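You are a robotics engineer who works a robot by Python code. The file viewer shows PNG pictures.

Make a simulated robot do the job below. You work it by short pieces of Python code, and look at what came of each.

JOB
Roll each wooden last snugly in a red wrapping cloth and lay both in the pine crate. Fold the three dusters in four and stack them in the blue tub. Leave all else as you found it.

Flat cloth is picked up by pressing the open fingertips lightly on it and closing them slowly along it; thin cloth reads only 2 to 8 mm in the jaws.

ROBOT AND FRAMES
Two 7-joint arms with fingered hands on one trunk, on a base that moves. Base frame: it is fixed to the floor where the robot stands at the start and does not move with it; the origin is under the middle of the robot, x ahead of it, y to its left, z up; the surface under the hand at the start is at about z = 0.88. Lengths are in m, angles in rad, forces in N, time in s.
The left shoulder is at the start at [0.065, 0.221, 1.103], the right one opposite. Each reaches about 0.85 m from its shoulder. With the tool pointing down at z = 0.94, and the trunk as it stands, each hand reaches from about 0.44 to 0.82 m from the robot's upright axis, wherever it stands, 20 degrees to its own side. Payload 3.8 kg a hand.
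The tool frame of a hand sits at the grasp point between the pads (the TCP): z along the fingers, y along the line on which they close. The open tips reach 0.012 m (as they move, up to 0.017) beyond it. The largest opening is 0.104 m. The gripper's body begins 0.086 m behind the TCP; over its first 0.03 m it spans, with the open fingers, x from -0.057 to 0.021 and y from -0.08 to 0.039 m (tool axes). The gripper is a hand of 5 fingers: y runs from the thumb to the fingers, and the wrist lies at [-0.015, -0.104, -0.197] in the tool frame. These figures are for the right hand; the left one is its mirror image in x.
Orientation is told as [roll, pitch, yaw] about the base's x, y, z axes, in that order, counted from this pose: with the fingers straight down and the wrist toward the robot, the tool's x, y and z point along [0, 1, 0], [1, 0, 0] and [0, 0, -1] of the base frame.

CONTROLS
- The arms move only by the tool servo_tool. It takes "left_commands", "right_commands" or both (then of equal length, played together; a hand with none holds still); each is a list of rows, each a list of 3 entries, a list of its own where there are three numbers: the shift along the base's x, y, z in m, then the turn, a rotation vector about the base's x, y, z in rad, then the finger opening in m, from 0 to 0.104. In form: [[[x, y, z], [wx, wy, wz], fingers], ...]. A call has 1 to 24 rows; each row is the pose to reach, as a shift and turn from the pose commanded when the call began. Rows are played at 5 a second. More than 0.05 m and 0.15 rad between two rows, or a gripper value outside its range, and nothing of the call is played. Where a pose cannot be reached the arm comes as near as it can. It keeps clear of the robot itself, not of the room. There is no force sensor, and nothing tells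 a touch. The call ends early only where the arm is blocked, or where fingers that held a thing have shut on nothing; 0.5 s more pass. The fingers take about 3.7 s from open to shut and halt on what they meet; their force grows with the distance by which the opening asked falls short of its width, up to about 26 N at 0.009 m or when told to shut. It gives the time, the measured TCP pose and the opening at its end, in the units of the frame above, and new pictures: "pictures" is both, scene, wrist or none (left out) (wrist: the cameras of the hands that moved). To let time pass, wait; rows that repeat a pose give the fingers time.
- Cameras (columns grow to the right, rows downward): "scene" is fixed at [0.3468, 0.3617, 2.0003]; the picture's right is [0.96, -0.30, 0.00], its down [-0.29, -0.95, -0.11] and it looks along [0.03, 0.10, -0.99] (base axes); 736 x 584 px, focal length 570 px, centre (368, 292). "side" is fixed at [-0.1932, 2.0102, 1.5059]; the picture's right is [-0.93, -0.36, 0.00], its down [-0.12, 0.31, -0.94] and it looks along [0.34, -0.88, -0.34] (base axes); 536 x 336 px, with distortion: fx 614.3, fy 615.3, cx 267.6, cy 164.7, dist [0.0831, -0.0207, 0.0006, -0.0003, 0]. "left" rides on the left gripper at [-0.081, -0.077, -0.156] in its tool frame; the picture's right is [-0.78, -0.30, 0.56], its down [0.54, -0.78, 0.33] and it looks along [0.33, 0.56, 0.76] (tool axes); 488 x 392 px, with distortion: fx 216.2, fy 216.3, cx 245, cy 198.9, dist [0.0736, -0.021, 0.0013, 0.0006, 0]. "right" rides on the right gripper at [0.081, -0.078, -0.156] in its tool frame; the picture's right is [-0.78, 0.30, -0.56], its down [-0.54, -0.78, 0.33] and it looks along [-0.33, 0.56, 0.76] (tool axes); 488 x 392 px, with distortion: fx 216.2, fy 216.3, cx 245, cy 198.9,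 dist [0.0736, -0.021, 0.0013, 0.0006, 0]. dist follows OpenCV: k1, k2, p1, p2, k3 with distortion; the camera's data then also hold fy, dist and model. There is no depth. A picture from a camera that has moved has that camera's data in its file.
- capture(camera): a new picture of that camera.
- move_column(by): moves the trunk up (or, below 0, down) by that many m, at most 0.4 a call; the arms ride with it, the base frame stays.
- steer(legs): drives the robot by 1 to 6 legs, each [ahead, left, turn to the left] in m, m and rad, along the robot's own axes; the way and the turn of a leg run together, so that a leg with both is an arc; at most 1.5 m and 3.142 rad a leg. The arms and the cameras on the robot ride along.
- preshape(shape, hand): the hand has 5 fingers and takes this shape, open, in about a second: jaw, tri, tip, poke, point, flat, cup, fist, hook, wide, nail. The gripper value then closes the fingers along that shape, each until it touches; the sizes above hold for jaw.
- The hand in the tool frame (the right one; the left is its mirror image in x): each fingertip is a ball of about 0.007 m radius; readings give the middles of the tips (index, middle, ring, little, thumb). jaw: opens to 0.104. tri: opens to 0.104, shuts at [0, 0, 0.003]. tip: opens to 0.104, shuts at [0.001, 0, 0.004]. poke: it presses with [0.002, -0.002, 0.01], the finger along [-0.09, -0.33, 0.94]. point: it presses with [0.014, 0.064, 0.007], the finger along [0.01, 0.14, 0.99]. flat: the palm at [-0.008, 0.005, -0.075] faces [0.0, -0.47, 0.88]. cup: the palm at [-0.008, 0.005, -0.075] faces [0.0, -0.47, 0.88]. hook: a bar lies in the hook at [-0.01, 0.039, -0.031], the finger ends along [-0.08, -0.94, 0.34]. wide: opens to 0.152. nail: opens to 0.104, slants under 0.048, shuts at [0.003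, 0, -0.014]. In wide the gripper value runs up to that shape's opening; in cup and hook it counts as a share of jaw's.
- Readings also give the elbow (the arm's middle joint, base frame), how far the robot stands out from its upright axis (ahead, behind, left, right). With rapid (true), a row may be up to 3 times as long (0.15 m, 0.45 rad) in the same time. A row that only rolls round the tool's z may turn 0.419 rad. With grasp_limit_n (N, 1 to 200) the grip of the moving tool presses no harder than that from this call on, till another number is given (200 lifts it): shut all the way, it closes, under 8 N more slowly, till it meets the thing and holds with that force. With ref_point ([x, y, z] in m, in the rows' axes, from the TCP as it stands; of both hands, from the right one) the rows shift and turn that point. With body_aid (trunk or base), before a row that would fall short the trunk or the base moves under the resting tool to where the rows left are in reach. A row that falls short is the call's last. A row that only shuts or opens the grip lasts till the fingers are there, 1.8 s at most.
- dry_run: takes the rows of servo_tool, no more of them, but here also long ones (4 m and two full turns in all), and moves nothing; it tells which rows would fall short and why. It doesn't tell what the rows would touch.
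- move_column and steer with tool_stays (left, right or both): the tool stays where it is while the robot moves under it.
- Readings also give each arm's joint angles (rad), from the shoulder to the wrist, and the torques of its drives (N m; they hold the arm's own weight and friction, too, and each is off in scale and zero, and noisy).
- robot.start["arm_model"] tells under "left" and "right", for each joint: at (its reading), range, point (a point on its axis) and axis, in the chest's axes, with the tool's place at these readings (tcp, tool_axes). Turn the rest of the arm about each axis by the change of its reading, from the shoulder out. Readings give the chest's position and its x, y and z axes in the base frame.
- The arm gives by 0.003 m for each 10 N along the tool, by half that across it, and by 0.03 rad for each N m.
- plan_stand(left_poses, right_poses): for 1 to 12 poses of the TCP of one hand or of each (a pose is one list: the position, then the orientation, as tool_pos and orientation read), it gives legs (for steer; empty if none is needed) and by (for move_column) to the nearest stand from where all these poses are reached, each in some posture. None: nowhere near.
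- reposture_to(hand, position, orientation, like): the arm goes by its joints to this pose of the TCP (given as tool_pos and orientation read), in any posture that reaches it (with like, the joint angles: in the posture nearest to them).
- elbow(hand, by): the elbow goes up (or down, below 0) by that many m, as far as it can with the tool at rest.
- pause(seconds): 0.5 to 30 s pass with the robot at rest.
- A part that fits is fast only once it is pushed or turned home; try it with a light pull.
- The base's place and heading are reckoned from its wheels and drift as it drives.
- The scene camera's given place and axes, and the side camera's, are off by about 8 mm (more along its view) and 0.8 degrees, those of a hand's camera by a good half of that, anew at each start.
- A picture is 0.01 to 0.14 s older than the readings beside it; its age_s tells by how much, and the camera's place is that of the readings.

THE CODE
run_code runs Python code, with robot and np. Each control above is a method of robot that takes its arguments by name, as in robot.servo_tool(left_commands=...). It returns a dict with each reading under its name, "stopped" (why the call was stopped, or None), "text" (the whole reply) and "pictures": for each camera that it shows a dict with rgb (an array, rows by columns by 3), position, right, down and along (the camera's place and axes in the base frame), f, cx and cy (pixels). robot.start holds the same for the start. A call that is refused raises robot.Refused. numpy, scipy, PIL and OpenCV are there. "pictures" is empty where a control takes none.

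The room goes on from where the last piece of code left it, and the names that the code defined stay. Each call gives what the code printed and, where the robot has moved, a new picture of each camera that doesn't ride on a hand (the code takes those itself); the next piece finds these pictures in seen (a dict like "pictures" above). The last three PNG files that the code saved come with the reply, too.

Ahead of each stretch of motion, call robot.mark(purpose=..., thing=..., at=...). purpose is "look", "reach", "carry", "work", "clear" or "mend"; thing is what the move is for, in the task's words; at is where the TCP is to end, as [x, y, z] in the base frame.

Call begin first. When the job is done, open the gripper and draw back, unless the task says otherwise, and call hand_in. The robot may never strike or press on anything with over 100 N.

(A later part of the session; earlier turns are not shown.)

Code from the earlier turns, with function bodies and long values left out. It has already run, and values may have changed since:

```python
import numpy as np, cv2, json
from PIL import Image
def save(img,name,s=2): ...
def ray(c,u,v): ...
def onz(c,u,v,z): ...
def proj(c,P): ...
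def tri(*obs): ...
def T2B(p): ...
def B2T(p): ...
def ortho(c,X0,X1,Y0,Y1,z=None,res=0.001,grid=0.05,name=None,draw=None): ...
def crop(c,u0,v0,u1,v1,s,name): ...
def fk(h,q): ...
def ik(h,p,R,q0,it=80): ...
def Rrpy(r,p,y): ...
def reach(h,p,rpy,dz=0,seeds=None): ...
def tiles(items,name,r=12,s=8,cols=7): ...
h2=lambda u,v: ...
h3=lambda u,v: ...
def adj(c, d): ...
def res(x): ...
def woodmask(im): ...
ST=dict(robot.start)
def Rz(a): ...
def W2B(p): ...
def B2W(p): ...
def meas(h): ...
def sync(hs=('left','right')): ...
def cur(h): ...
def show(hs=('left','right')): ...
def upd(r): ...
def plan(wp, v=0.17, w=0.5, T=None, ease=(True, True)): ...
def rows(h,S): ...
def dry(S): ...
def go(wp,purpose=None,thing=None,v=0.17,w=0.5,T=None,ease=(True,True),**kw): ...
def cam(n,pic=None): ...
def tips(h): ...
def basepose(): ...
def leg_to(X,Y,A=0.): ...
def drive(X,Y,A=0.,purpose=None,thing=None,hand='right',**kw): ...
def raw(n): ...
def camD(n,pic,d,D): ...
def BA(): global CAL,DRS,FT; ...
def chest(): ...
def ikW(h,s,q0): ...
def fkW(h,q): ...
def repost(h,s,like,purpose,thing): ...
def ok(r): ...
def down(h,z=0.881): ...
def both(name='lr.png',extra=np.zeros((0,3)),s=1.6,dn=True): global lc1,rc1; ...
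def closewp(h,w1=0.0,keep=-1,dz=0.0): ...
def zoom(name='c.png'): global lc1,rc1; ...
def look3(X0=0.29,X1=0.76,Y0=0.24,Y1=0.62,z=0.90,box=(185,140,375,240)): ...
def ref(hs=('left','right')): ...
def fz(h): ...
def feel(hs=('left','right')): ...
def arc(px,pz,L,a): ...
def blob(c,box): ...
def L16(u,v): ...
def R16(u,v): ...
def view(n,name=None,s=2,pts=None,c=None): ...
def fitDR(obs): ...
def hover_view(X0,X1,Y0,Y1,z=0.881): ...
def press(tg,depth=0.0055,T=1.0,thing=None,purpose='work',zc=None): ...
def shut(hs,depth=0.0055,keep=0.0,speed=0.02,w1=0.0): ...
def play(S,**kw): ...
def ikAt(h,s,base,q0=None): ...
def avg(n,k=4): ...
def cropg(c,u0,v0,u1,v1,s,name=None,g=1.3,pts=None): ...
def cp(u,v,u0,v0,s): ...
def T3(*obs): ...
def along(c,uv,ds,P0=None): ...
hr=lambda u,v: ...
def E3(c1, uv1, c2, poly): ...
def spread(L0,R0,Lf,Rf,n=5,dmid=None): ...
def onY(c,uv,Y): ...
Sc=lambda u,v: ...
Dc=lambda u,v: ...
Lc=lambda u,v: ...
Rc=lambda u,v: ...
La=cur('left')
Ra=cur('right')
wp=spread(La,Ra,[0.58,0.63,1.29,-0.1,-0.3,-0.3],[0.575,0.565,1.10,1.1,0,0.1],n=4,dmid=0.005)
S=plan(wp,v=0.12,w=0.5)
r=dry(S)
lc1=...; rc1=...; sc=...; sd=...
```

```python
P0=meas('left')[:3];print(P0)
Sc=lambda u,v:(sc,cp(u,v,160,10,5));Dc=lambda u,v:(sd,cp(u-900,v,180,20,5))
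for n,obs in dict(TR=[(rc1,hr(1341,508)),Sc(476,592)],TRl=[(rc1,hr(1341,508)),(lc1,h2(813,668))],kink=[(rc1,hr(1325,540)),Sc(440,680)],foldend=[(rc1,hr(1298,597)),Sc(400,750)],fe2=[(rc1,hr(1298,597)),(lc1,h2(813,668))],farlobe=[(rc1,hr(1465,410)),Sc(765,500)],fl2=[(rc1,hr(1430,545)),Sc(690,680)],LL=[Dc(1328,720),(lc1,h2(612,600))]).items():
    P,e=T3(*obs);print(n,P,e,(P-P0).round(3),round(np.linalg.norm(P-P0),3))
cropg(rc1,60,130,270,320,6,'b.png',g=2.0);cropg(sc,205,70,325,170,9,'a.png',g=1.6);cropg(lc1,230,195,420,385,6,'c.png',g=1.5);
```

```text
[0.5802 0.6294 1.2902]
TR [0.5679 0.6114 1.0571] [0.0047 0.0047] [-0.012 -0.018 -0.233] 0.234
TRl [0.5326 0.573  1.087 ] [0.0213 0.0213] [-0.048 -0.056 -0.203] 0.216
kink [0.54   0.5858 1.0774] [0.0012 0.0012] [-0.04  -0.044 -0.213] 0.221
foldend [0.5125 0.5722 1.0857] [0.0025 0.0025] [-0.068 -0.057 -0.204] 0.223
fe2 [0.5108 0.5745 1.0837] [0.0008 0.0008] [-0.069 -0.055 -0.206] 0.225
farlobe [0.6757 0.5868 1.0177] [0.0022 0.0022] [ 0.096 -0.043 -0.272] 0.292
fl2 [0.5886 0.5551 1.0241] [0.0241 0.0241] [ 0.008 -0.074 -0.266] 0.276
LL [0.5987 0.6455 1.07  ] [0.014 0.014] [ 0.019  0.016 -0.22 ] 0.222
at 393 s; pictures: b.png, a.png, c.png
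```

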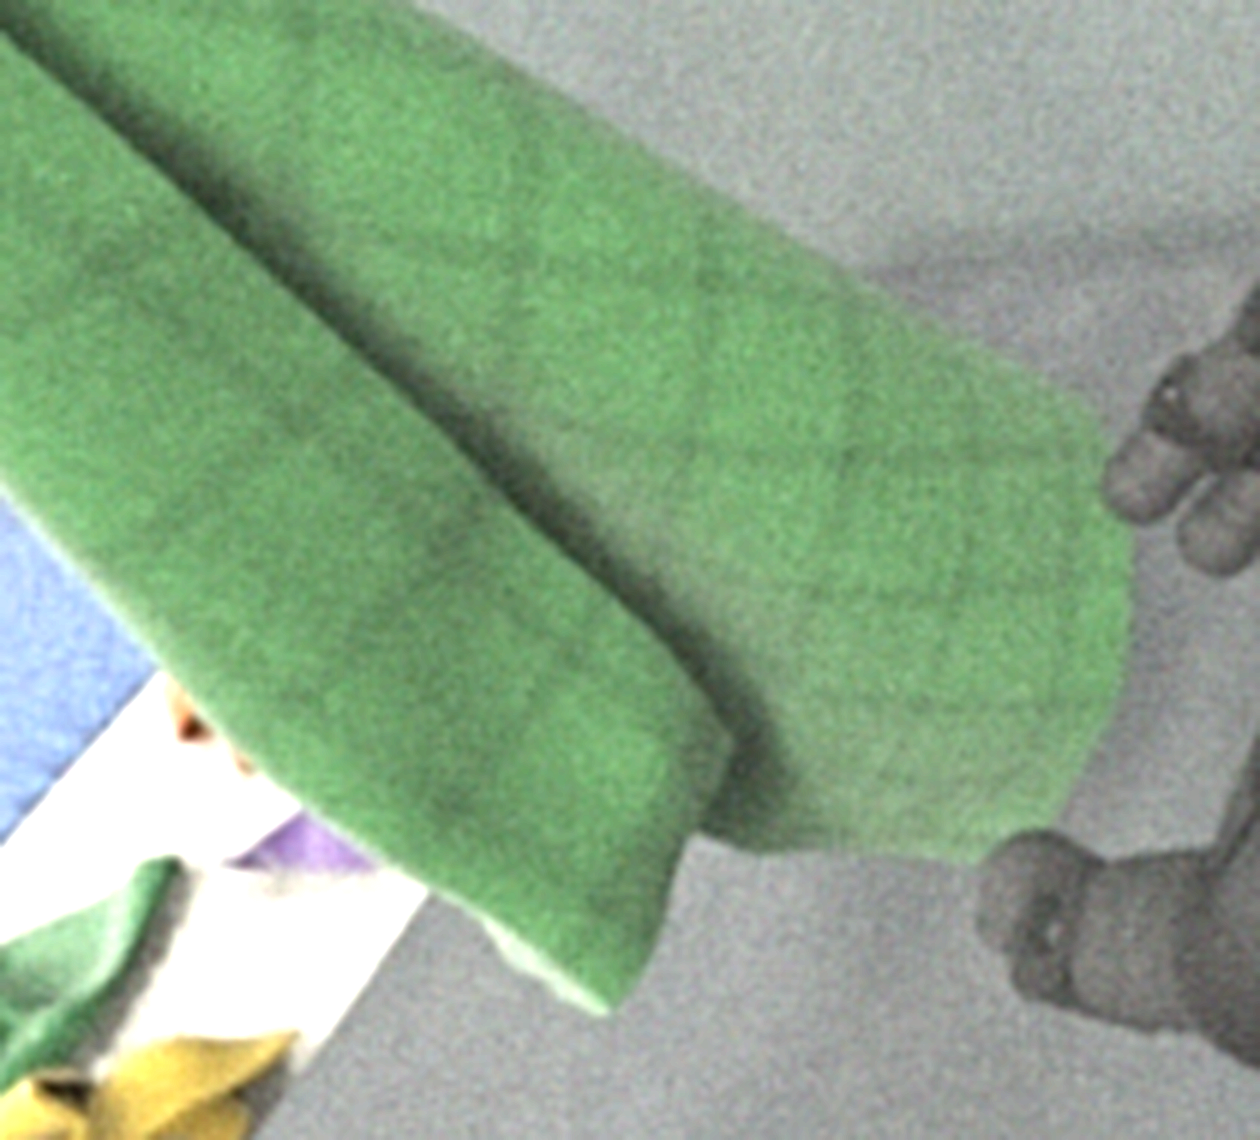

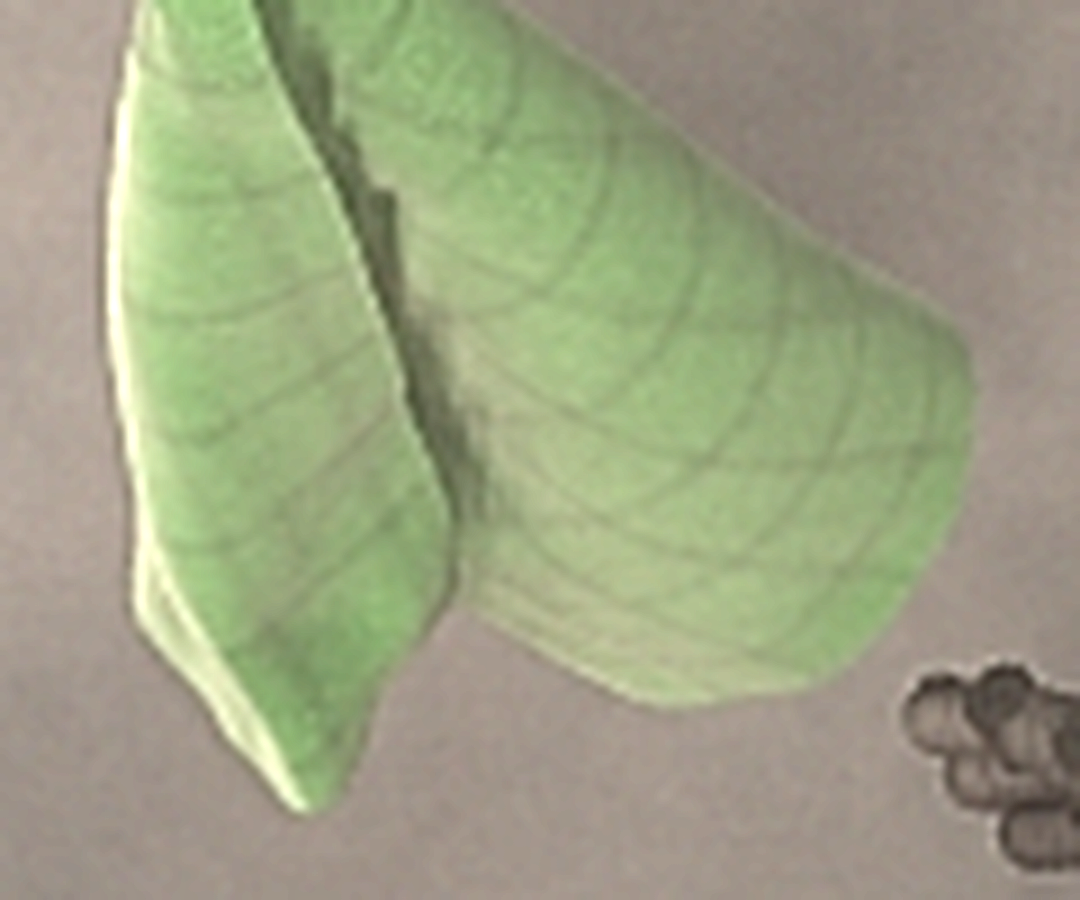

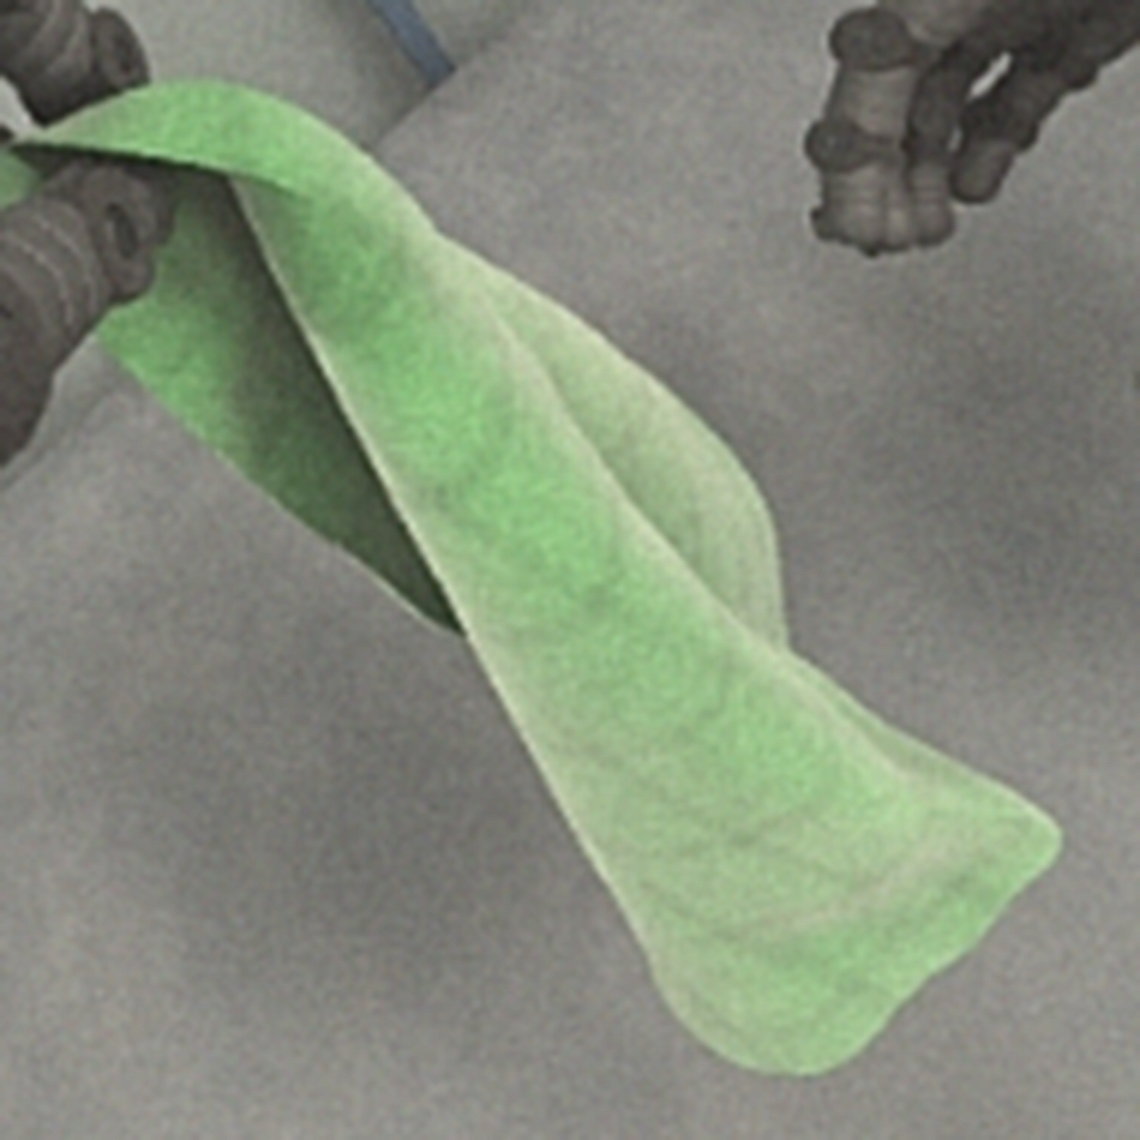

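```python
S=plan({'right':[[0.515,0.52,1.10,1.1,0,-0.35,0.052],[0.50,0.555,1.102,1.1,0,-0.55,0.052],[0.522,0.587,1.102,1.1,0,-0.55,0.052]]},v=0.1);r=dry(S)
if 'every row' in r['text']:
    robot.mark(purpose='mend',thing='green duster',at=W2B(S['right'][-1,:3]).tolist());play(S)
    lc1=avg('left',2);rc1=avg('right',2)
    Image.fromarray(np.hstack([cropg(lc1,280,232,440,392,6,g=1.5),cropg(rc1,140,160,300,320,6,g=1.8)])).save('a.png');print(tips('right'))
```

```text
DRY 9 every row is in reach
right fingertips at the last pose, as now bent (base frame): [[0.266, 0.731, 1.106], [0.265, 0.723, 1.091], [0.264, 0.712, 1.077], [0.263, 0.694, 1.069], [0.201, 0.735, 1.101]]
[[0.5526 0.5751 1.1052]
 [0.549  0.5675 1.0903]
 [0.5421 0.5578 1.0771]
 [0.5366 0.5431 1.0696]
 [0.4941 0.6066 1.1004]]
at 396 s; pictures: scene, side, a.png
```

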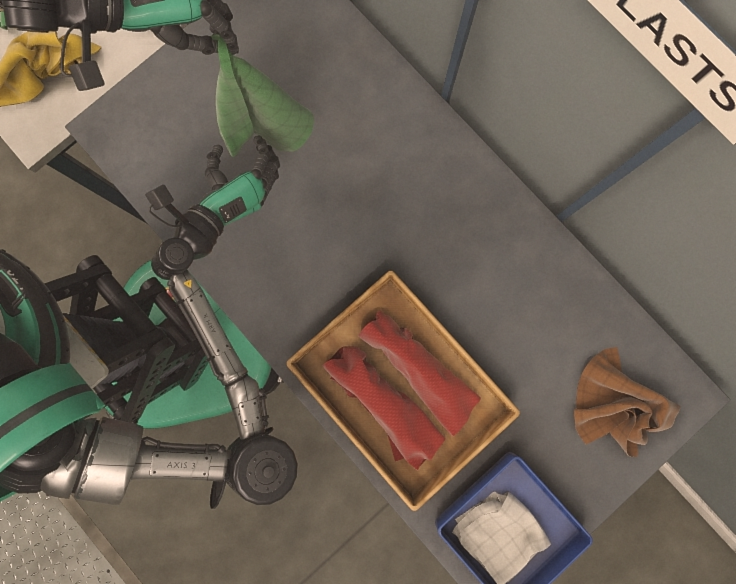

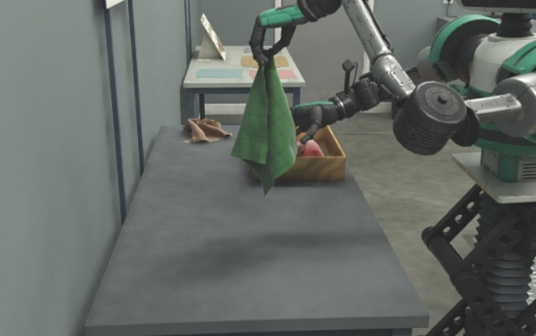

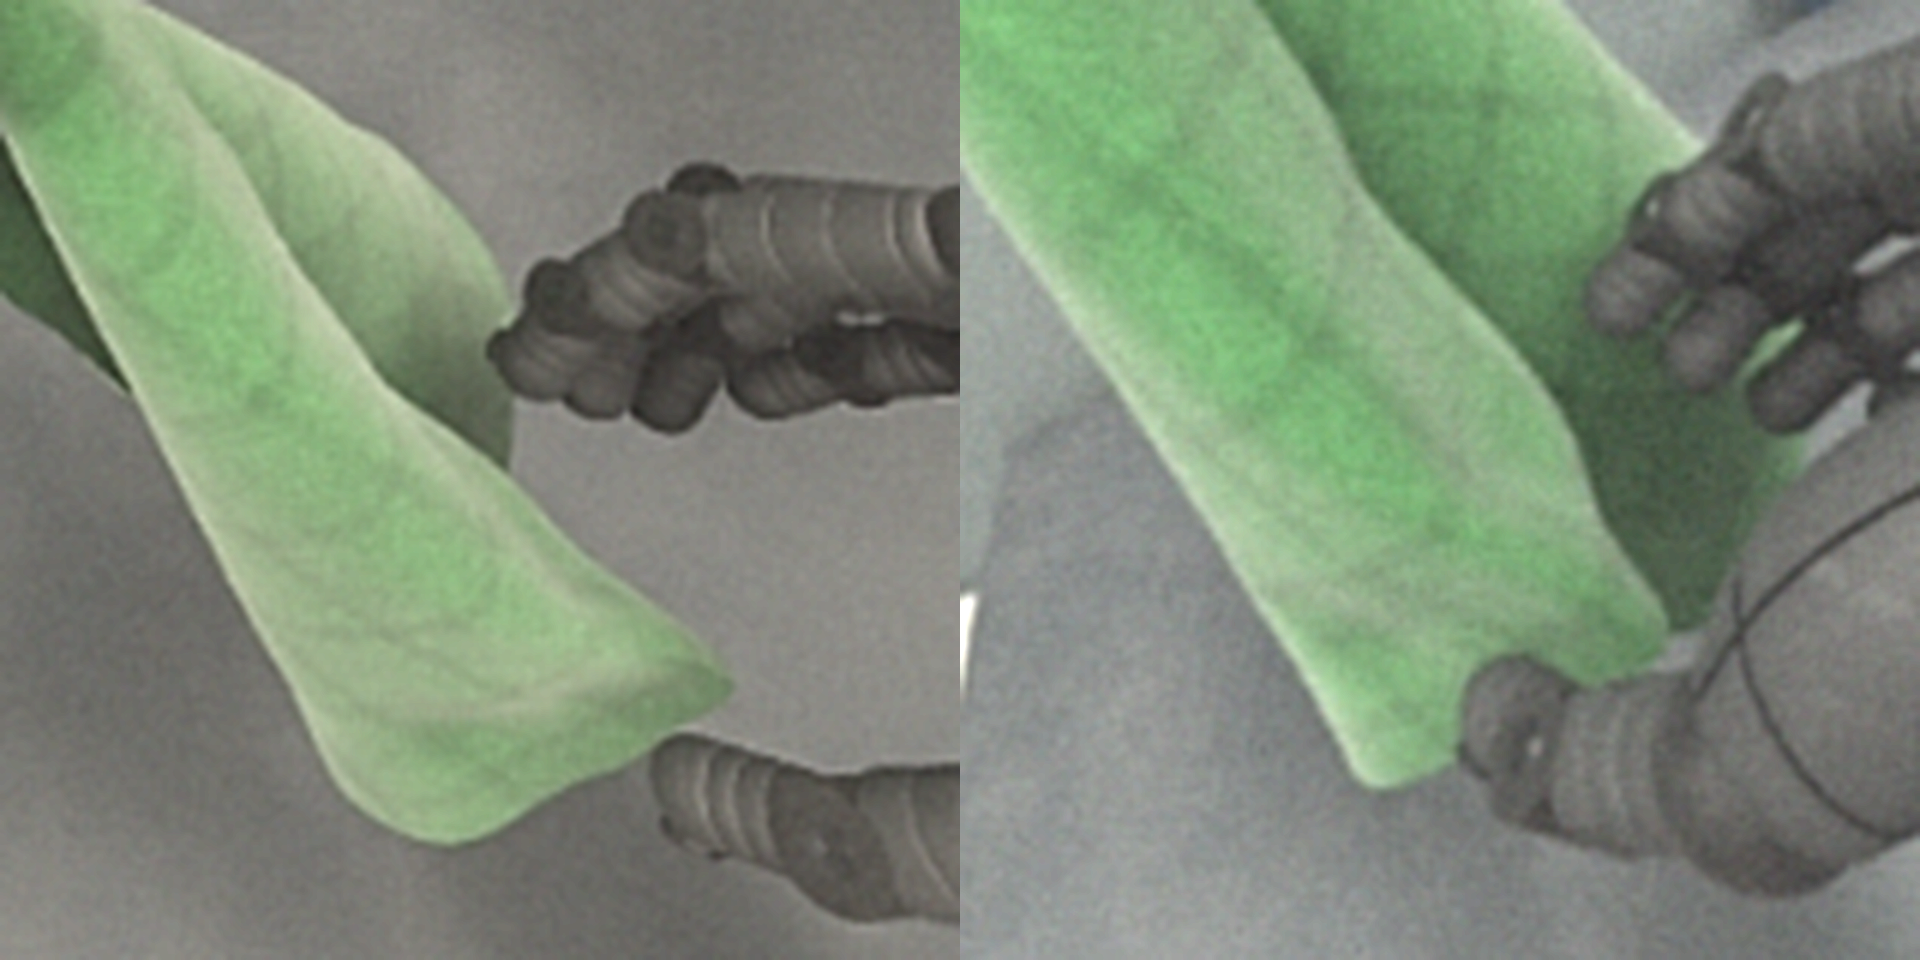

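```python
show()
both('lr.png',s=2,dn=False)
sd=cam('side');sc=cam('scene')
print(proj(sd,T2B(np.array([meas('left')[:3],meas('right')[:3]]))),proj(sc,T2B(np.array([meas('left')[:3],meas('right')[:3]]))))
print(tips('right'))
Image.fromarray(cv2.resize(np.asarray(sd['rgb']),None,fx=2.5,fy=2.5,interpolation=cv2.INTER_CUBIC)).save('sd.png')
Image.fromarray(cv2.resize(np.asarray(sc['rgb']),None,fx=1.7,fy=1.7,interpolation=cv2.INTER_CUBIC)).save('sc.png')
```

```text
t 395.7 stopped None base [-0.214, 0.5452, 0.45] chest [-0.2302, 0.5379, 1.2572]
left [ 0.5799  0.6292  1.2904 -0.096  -0.302  -0.3028] cmd [ 0.58  0.63  1.29 -0.1  -0.3  -0.3   0.  ] w 0.0016 
   q [1.503, 0.464, -0.866, 1.747, 0.937, -1.489, 0.733] tau [16.16, 0.49, 7.05, 1.0, -0.63, 0.83, 0.07] elb [0.3225 0.942  1.244 ]
right [ 0.5217  0.5865  1.1018  1.101   0.     -0.5498] cmd [ 0.522  0.587  1.102  1.1    0.    -0.55   0.052] w 0.0516 
   q [0.922, 0.897, -1.157, 2.334, 0.096, -1.138, 2.456] tau [11.94, 2.08, 5.6, 3.95, -1.05, 0.72, -0.19] elb [0.2363 0.175  1.1351]
[[268.1902  58.0027]
 [292.2816 138.3977]] [[213.7953  43.9494]
 [234.8421 147.3272]]
[[0.5526 0.5751 1.1052]
 [0.549  0.5675 1.0903]
 [0.5421 0.5578 1.0771]
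 [0.5366 0.5431 1.0696]
 [0.4941 0.6066 1.1004]]
at 396 s; pictures: lr.png, sd.png, sc.png
```

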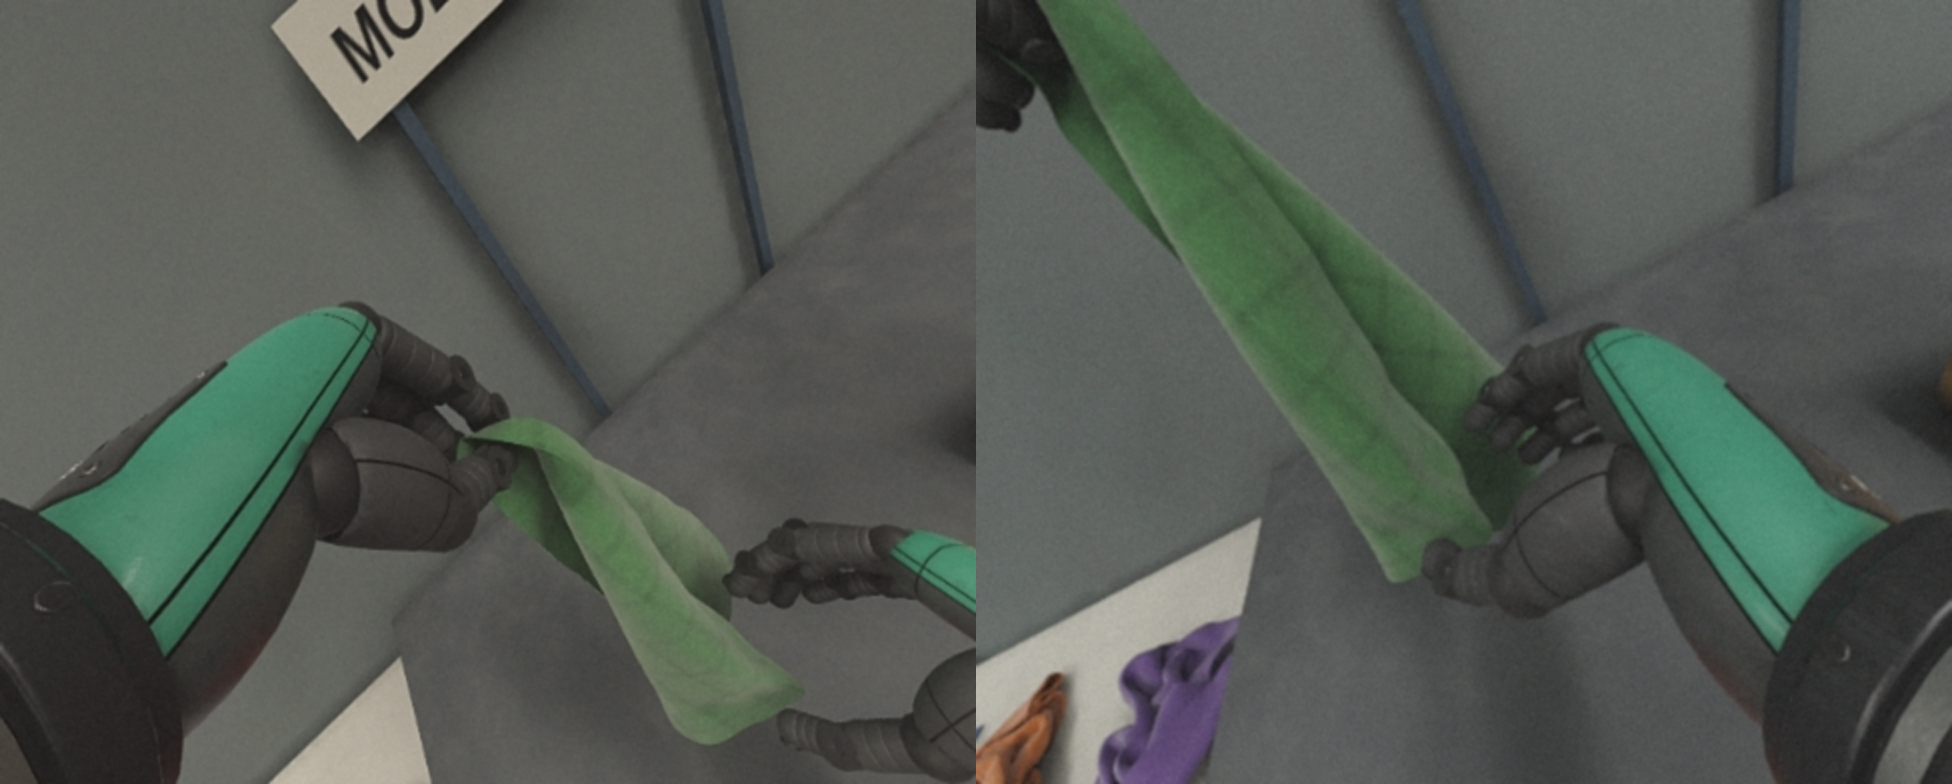

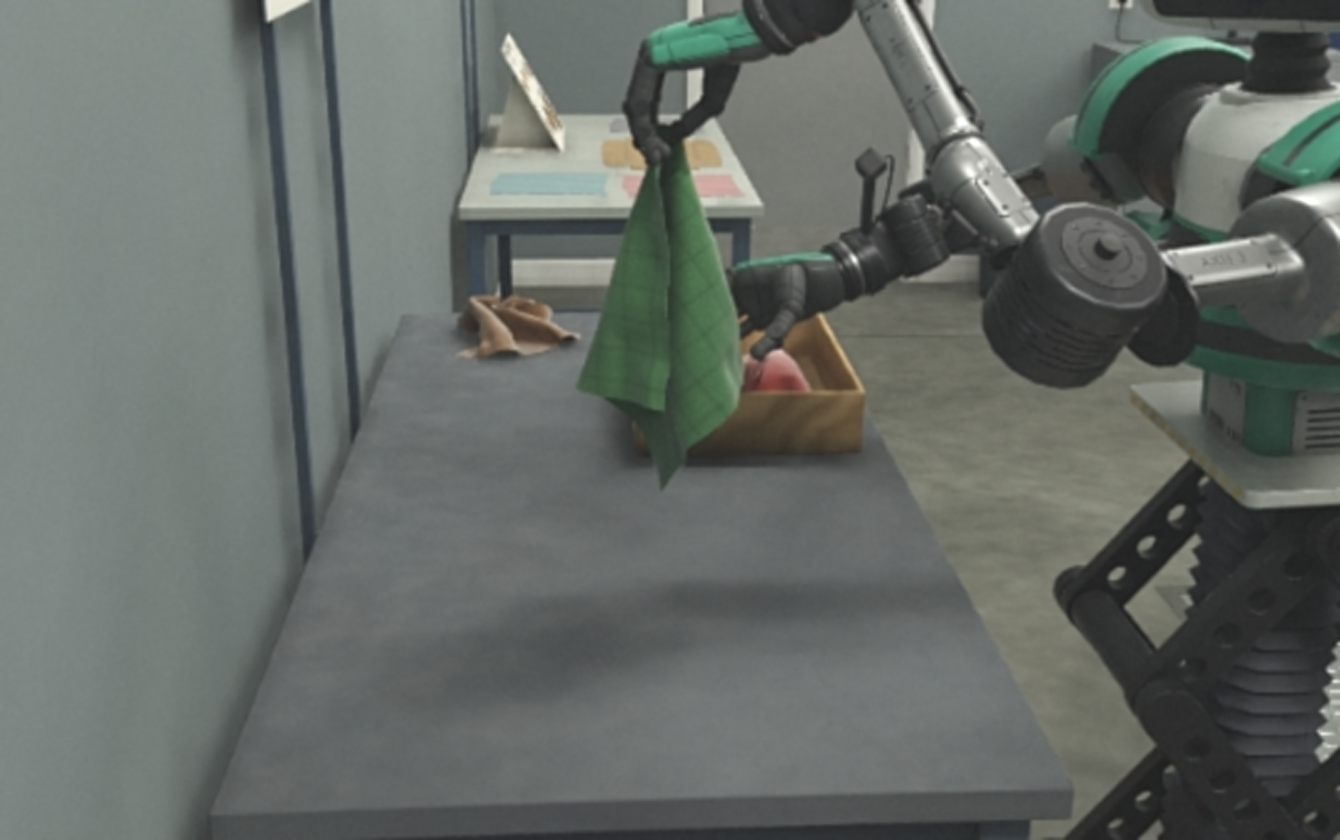

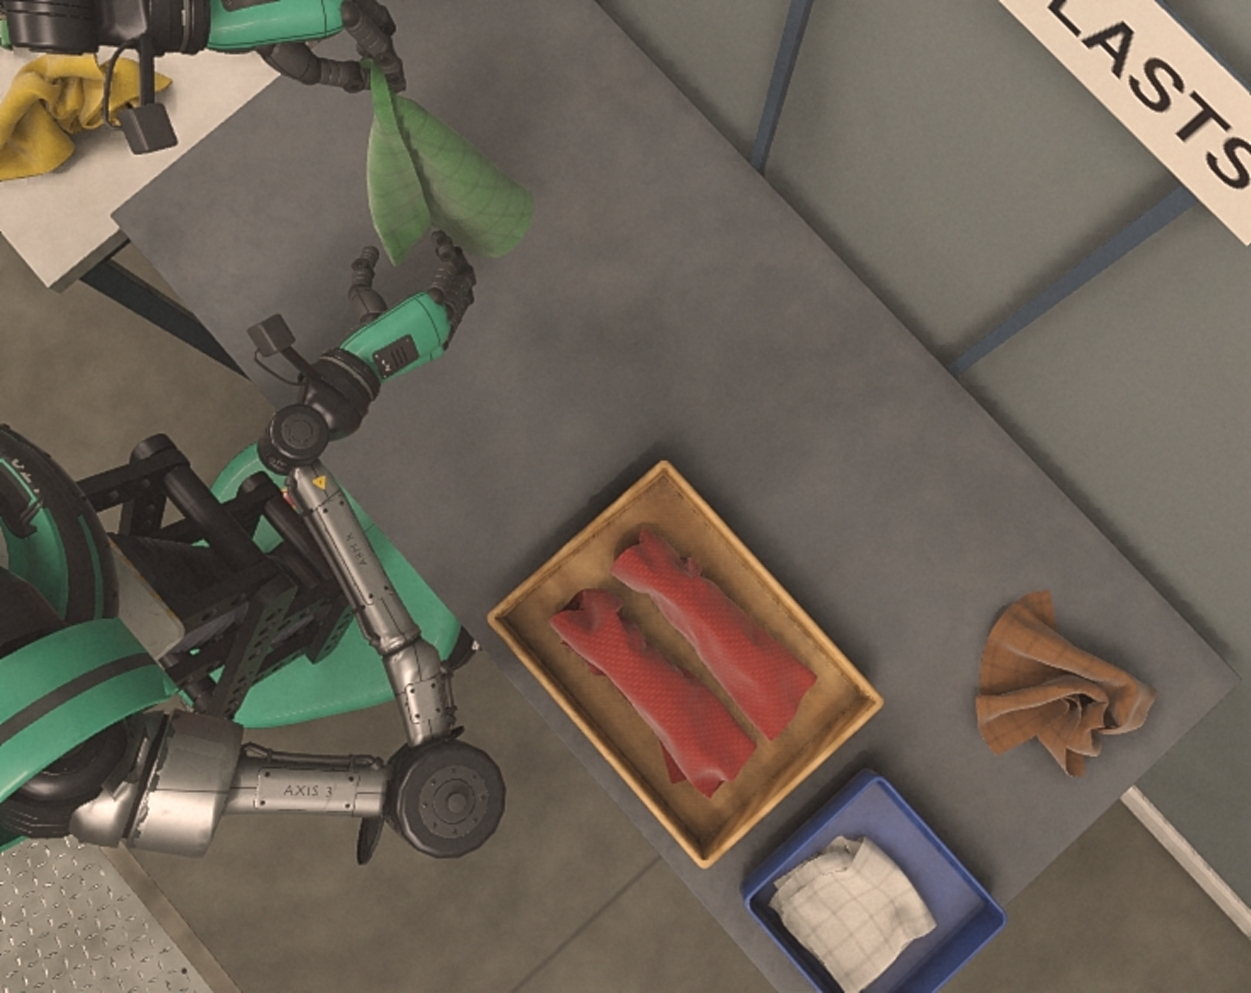

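```python
print('tip',T3((lc1,h2(803,692)),(sc,(392/1.7,265/1.7))))
print('tip',T3((lc1,h2(803,692)),(rc1,hr(1492,532))))
print('tip',T3((lc1,h2(803,692)),(rc1,hr(1392,581))))
print('b',T3((lc1,h2(705,743)),(rc1,hr(1392,581))))
print('idx',T3((lc1,h2(737,582)),(rc1,hr(1482,413)),(sc,(442/1.7,242/1.7))))
print('th',T3((lc1,h2(793,727)),(rc1,hr(1440,553)),(sc,(369/1.7,256/1.7))))
a=cropg(lc1,290,240,488,392,5);b=cropg(rc1,170,160,368,312,5)
Image.fromarray(np.hstack([a,b])).save('z.png')
cropg(sc,190,40,330,200,6,'z2.png')
```

```text
tip (array([0.5076, 0.588 , 1.0833]), array([0.0005, 0.0005]))
tip (array([0.5089, 0.5868, 1.0763]), array([0.0009, 0.0009]))
tip (array([0.4856, 0.5986, 1.134 ]), array([0.0146, 0.0146]))
b (array([0.5228, 0.6521, 1.0542]), array([0.001, 0.001]))
idx (array([0.5594, 0.5689, 1.0975]), array([0.0013, 0.0009, 0.0016]))
th (array([0.4971, 0.6041, 1.0973]), array([0.0006, 0.0003, 0.0007]))
at 396 s; pictures: z.png, z2.png
```

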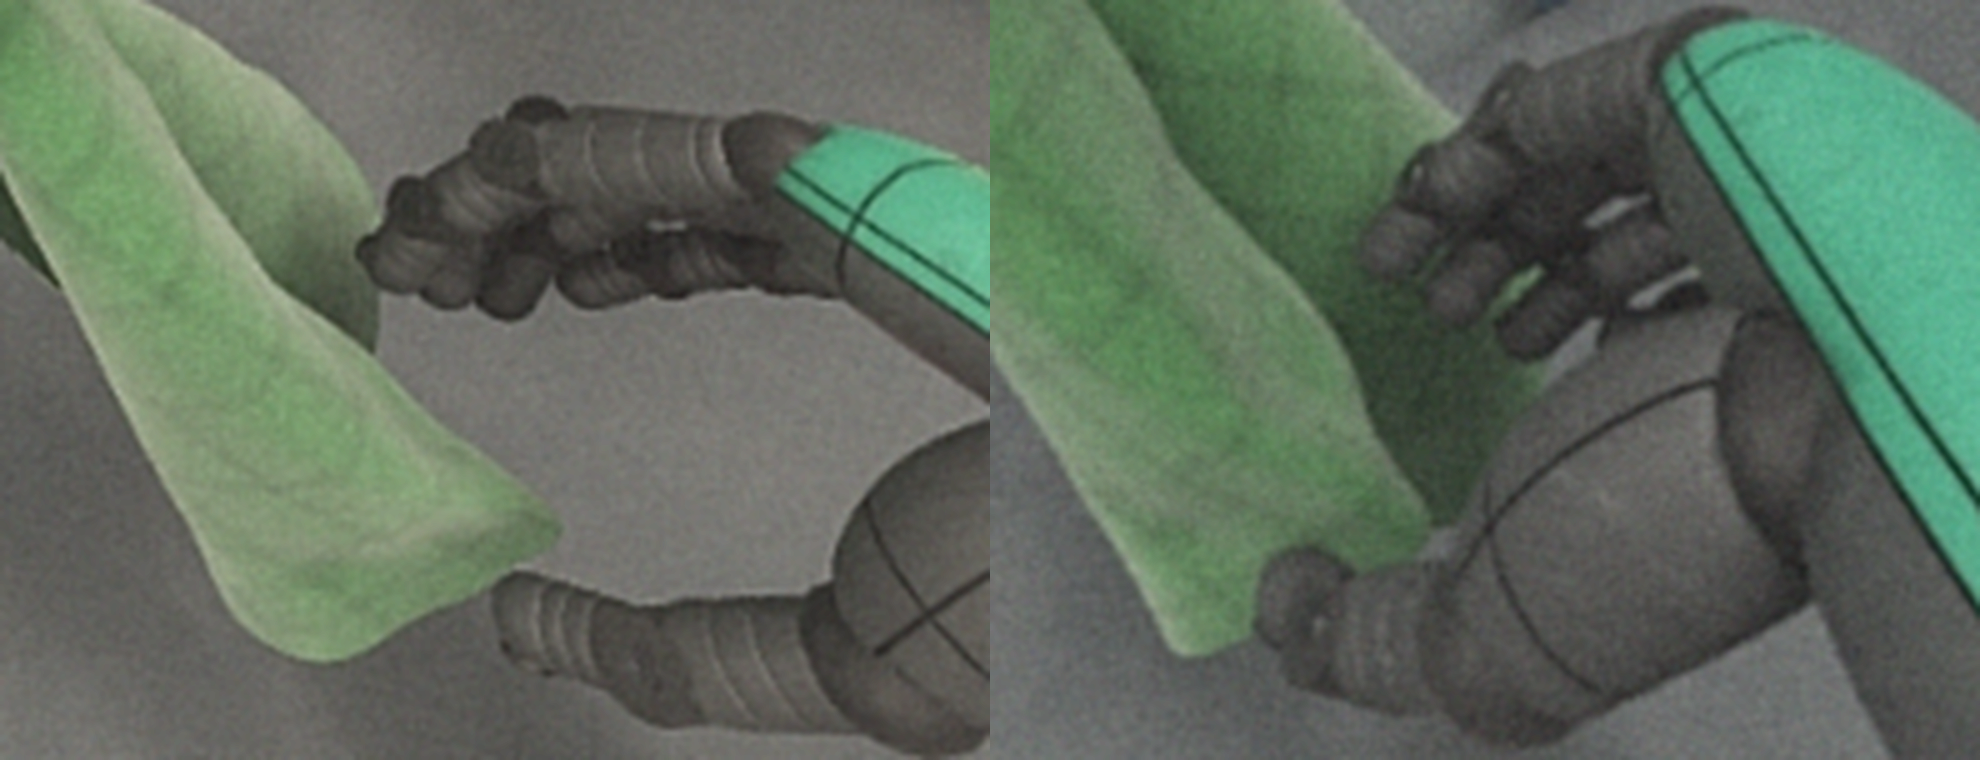

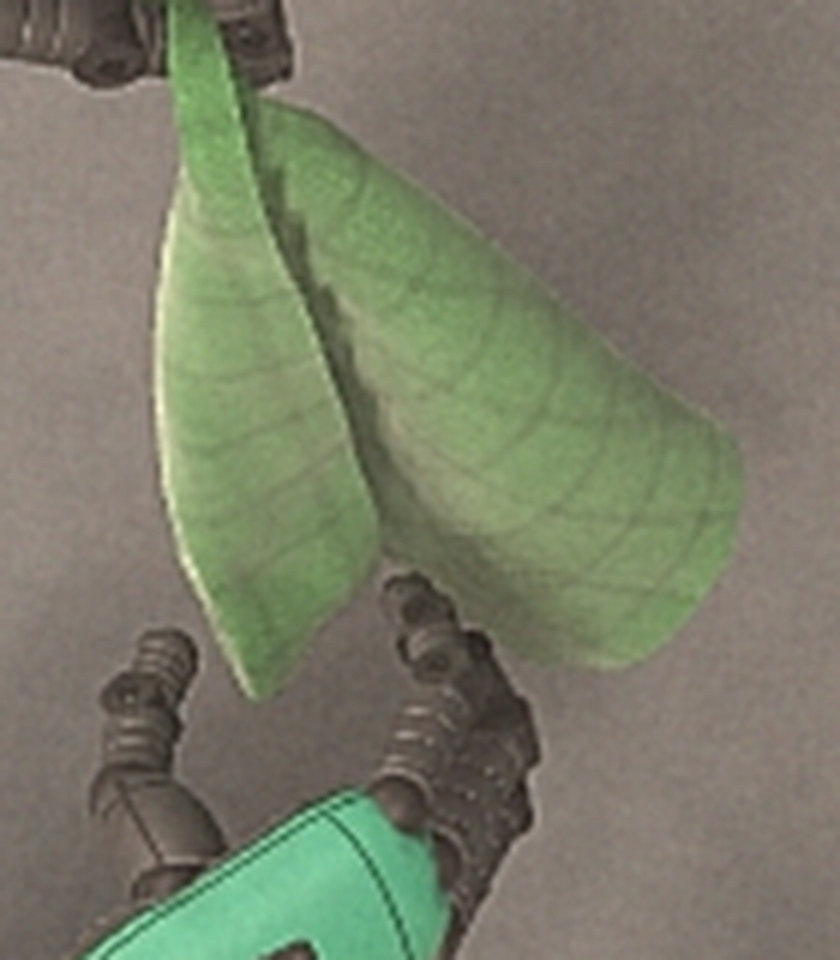

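```python
cS=cp(381,540,190,40,6)
for z in [1.06,1.08,1.10,1.12,1.14]:
    o,r=ray(sc,*cS);p=np.ravel(B2T(o+r*((z-o[2])/r[2])));print(z,p.round(3),((proj(lc1,T2B(p[None]))[0]+.5-[290,240])*5).round(),((proj(rc1,T2B(p[None]))[0]+.5-[170,160])*5).round()+[990,0])
print('ridge')
for uv in [(160,400),(175,520),(215,610)]:
  cS=cp(*uv,190,40,6)
  for z in [1.10,1.12,1.14,1.16,1.18,1.2]:
    o,r=ray(sc,*cS);p=np.ravel(B2T(o+r*((z-o[2])/r[2])));print(uv,z,p.round(3),((proj(lc1,T2B(p[None]))[0]+.5-[290,240])*5).round(),((proj(rc1,T2B(p[None]))[0]+.5-[170,160])*5).round()+[990,0])
cropg(sd,215,45,335,205,7,'z2.png')
```

```text
1.06 [0.568 0.609 1.06 ] [293. 371.] [1316.  384.]
1.08 [0.566 0.6   1.08 ] [304. 334.] [1311.  328.]
1.1 [0.564 0.591 1.1  ] [316. 293.] [1305.  263.]
1.12 [0.561 0.582 1.12 ] [329. 248.] [1298.  189.]
1.14 [0.559 0.573 1.14 ] [343. 198.] [1290.  103.]
ridge
(160, 400) 1.1 [0.544 0.662 1.1  ] [160. 560.] [1013.  485.]
(160, 400) 1.12 [0.542 0.651 1.12 ] [169. 519.] [991. 421.]
(160, 400) 1.14 [0.54  0.641 1.14 ] [179. 474.] [964. 346.]
(160, 400) 1.16 [0.539 0.63  1.16 ] [190. 424.] [933. 257.]
(160, 400) 1.18 [0.537 0.62  1.18 ] [203. 367.] [895. 151.]
(160, 400) 1.2 [0.535 0.609 1.2  ] [218. 304.] [848.  20.]
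(175, 520) 1.1 [0.525 0.633 1.1  ] [316. 564.] [1138.  505.]
(175, 520) 1.12 [0.524 0.623 1.12 ] [330. 520.] [1121.  435.]
(175, 520) 1.14 [0.522 0.613 1.14 ] [346. 472.] [1101.  353.]
(175, 520) 1.16 [0.521 0.603 1.16 ] [365. 418.] [1077.  256.]
(175, 520) 1.18 [0.52  0.593 1.18 ] [386. 357.] [1047.  137.]
(175, 520) 1.2 [0.518 0.583 1.2  ] [409. 288.] [1008.  -11.]
(215, 610) 1.1 [0.517 0.606 1.1  ] [440. 522.] [1270.  481.]
(215, 610) 1.12 [0.516 0.596 1.12 ] [459. 476.] [1260.  406.]
(215, 610) 1.14 [0.515 0.587 1.14 ] [481. 425.] [1248.  318.]
(215, 610) 1.16 [0.513 0.578 1.16 ] [505. 367.] [1233.  212.]
(215, 610) 1.18 [0.512 0.568 1.18 ] [533. 303.] [1215.   81.]
(215, 610) 1.2 [0.511 0.559 1.2  ] [565. 229.] [1191.  -85.]
at 396 s; pictures: z2.png
```

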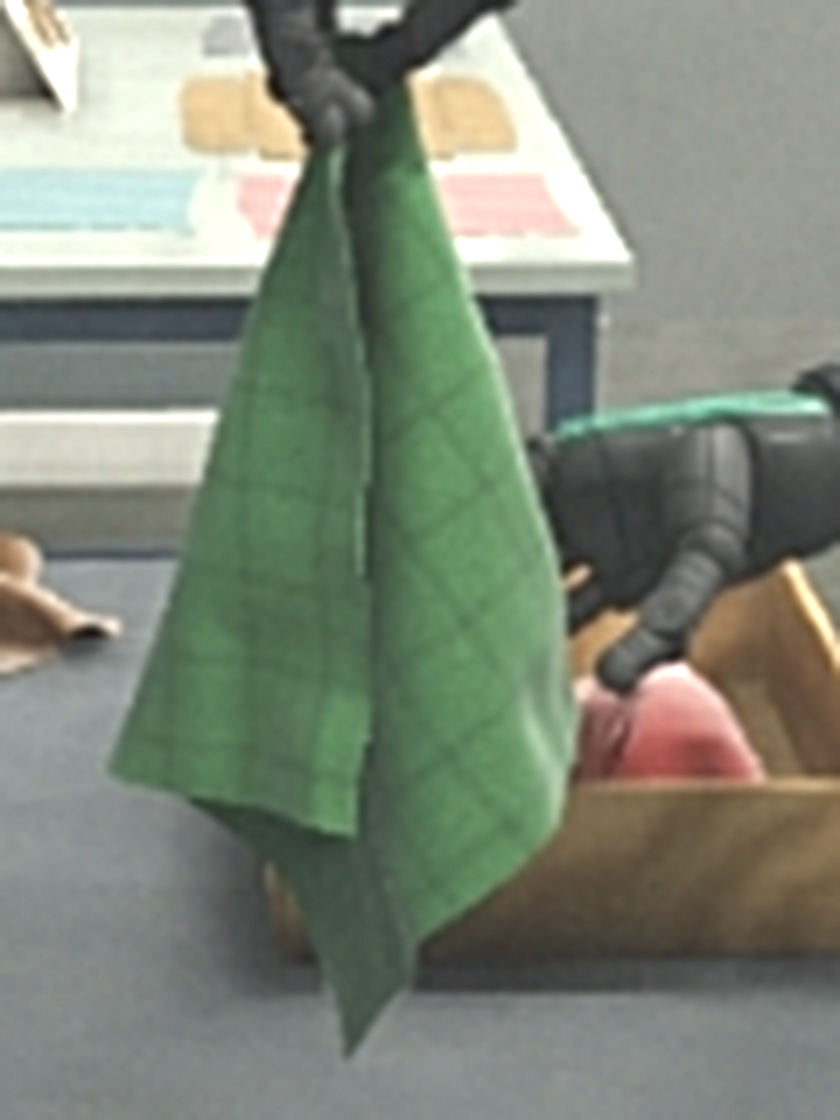

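```python
wp={'right':[[0.524,0.608,1.099,1.1,0,-0.68,0.036]]}
S=plan(wp,T=[0.8]);r=dry(S)
if 'every row' in r['text']:
    go(wp,'reach','green duster',T=[0.8])
both('lr.png',s=2,dn=False);sc=cam('scene')
a=cropg(lc1,290,240,488,392,5);b=cropg(rc1,170,160,368,312,5)
Image.fromarray(np.hstack([a,b])).save('z.png')
cropg(sc,190,40,330,200,6,'z2.png');show(['right'])
```

```text
DRY 4 every row is in reach
right fingertips at the last pose, as now bent (base frame): [[0.259, 0.746, 1.103], [0.258, 0.739, 1.088], [0.255, 0.728, 1.074], [0.253, 0.711, 1.067], [0.194, 0.76, 1.098]]
t 397.5 stopped None base [-0.214, 0.5452, 0.45] chest [-0.2302, 0.5377, 1.2584]
right [ 0.5238  0.6074  1.0992  1.1     0.     -0.6818] cmd [ 0.524  0.608  1.099  1.1    0.    -0.68   0.036] w 0.0319 
   q [0.927, 0.723, -1.206, 2.29, -0.024, -1.372, 2.513] tau [13.54, 1.19, 6.08, 4.09, -1.02, 0.42, -0.24] elb [0.2614 0.2144 1.1141]
at 399 s; pictures: scene, side, lr.png, z.png, z2.png
```

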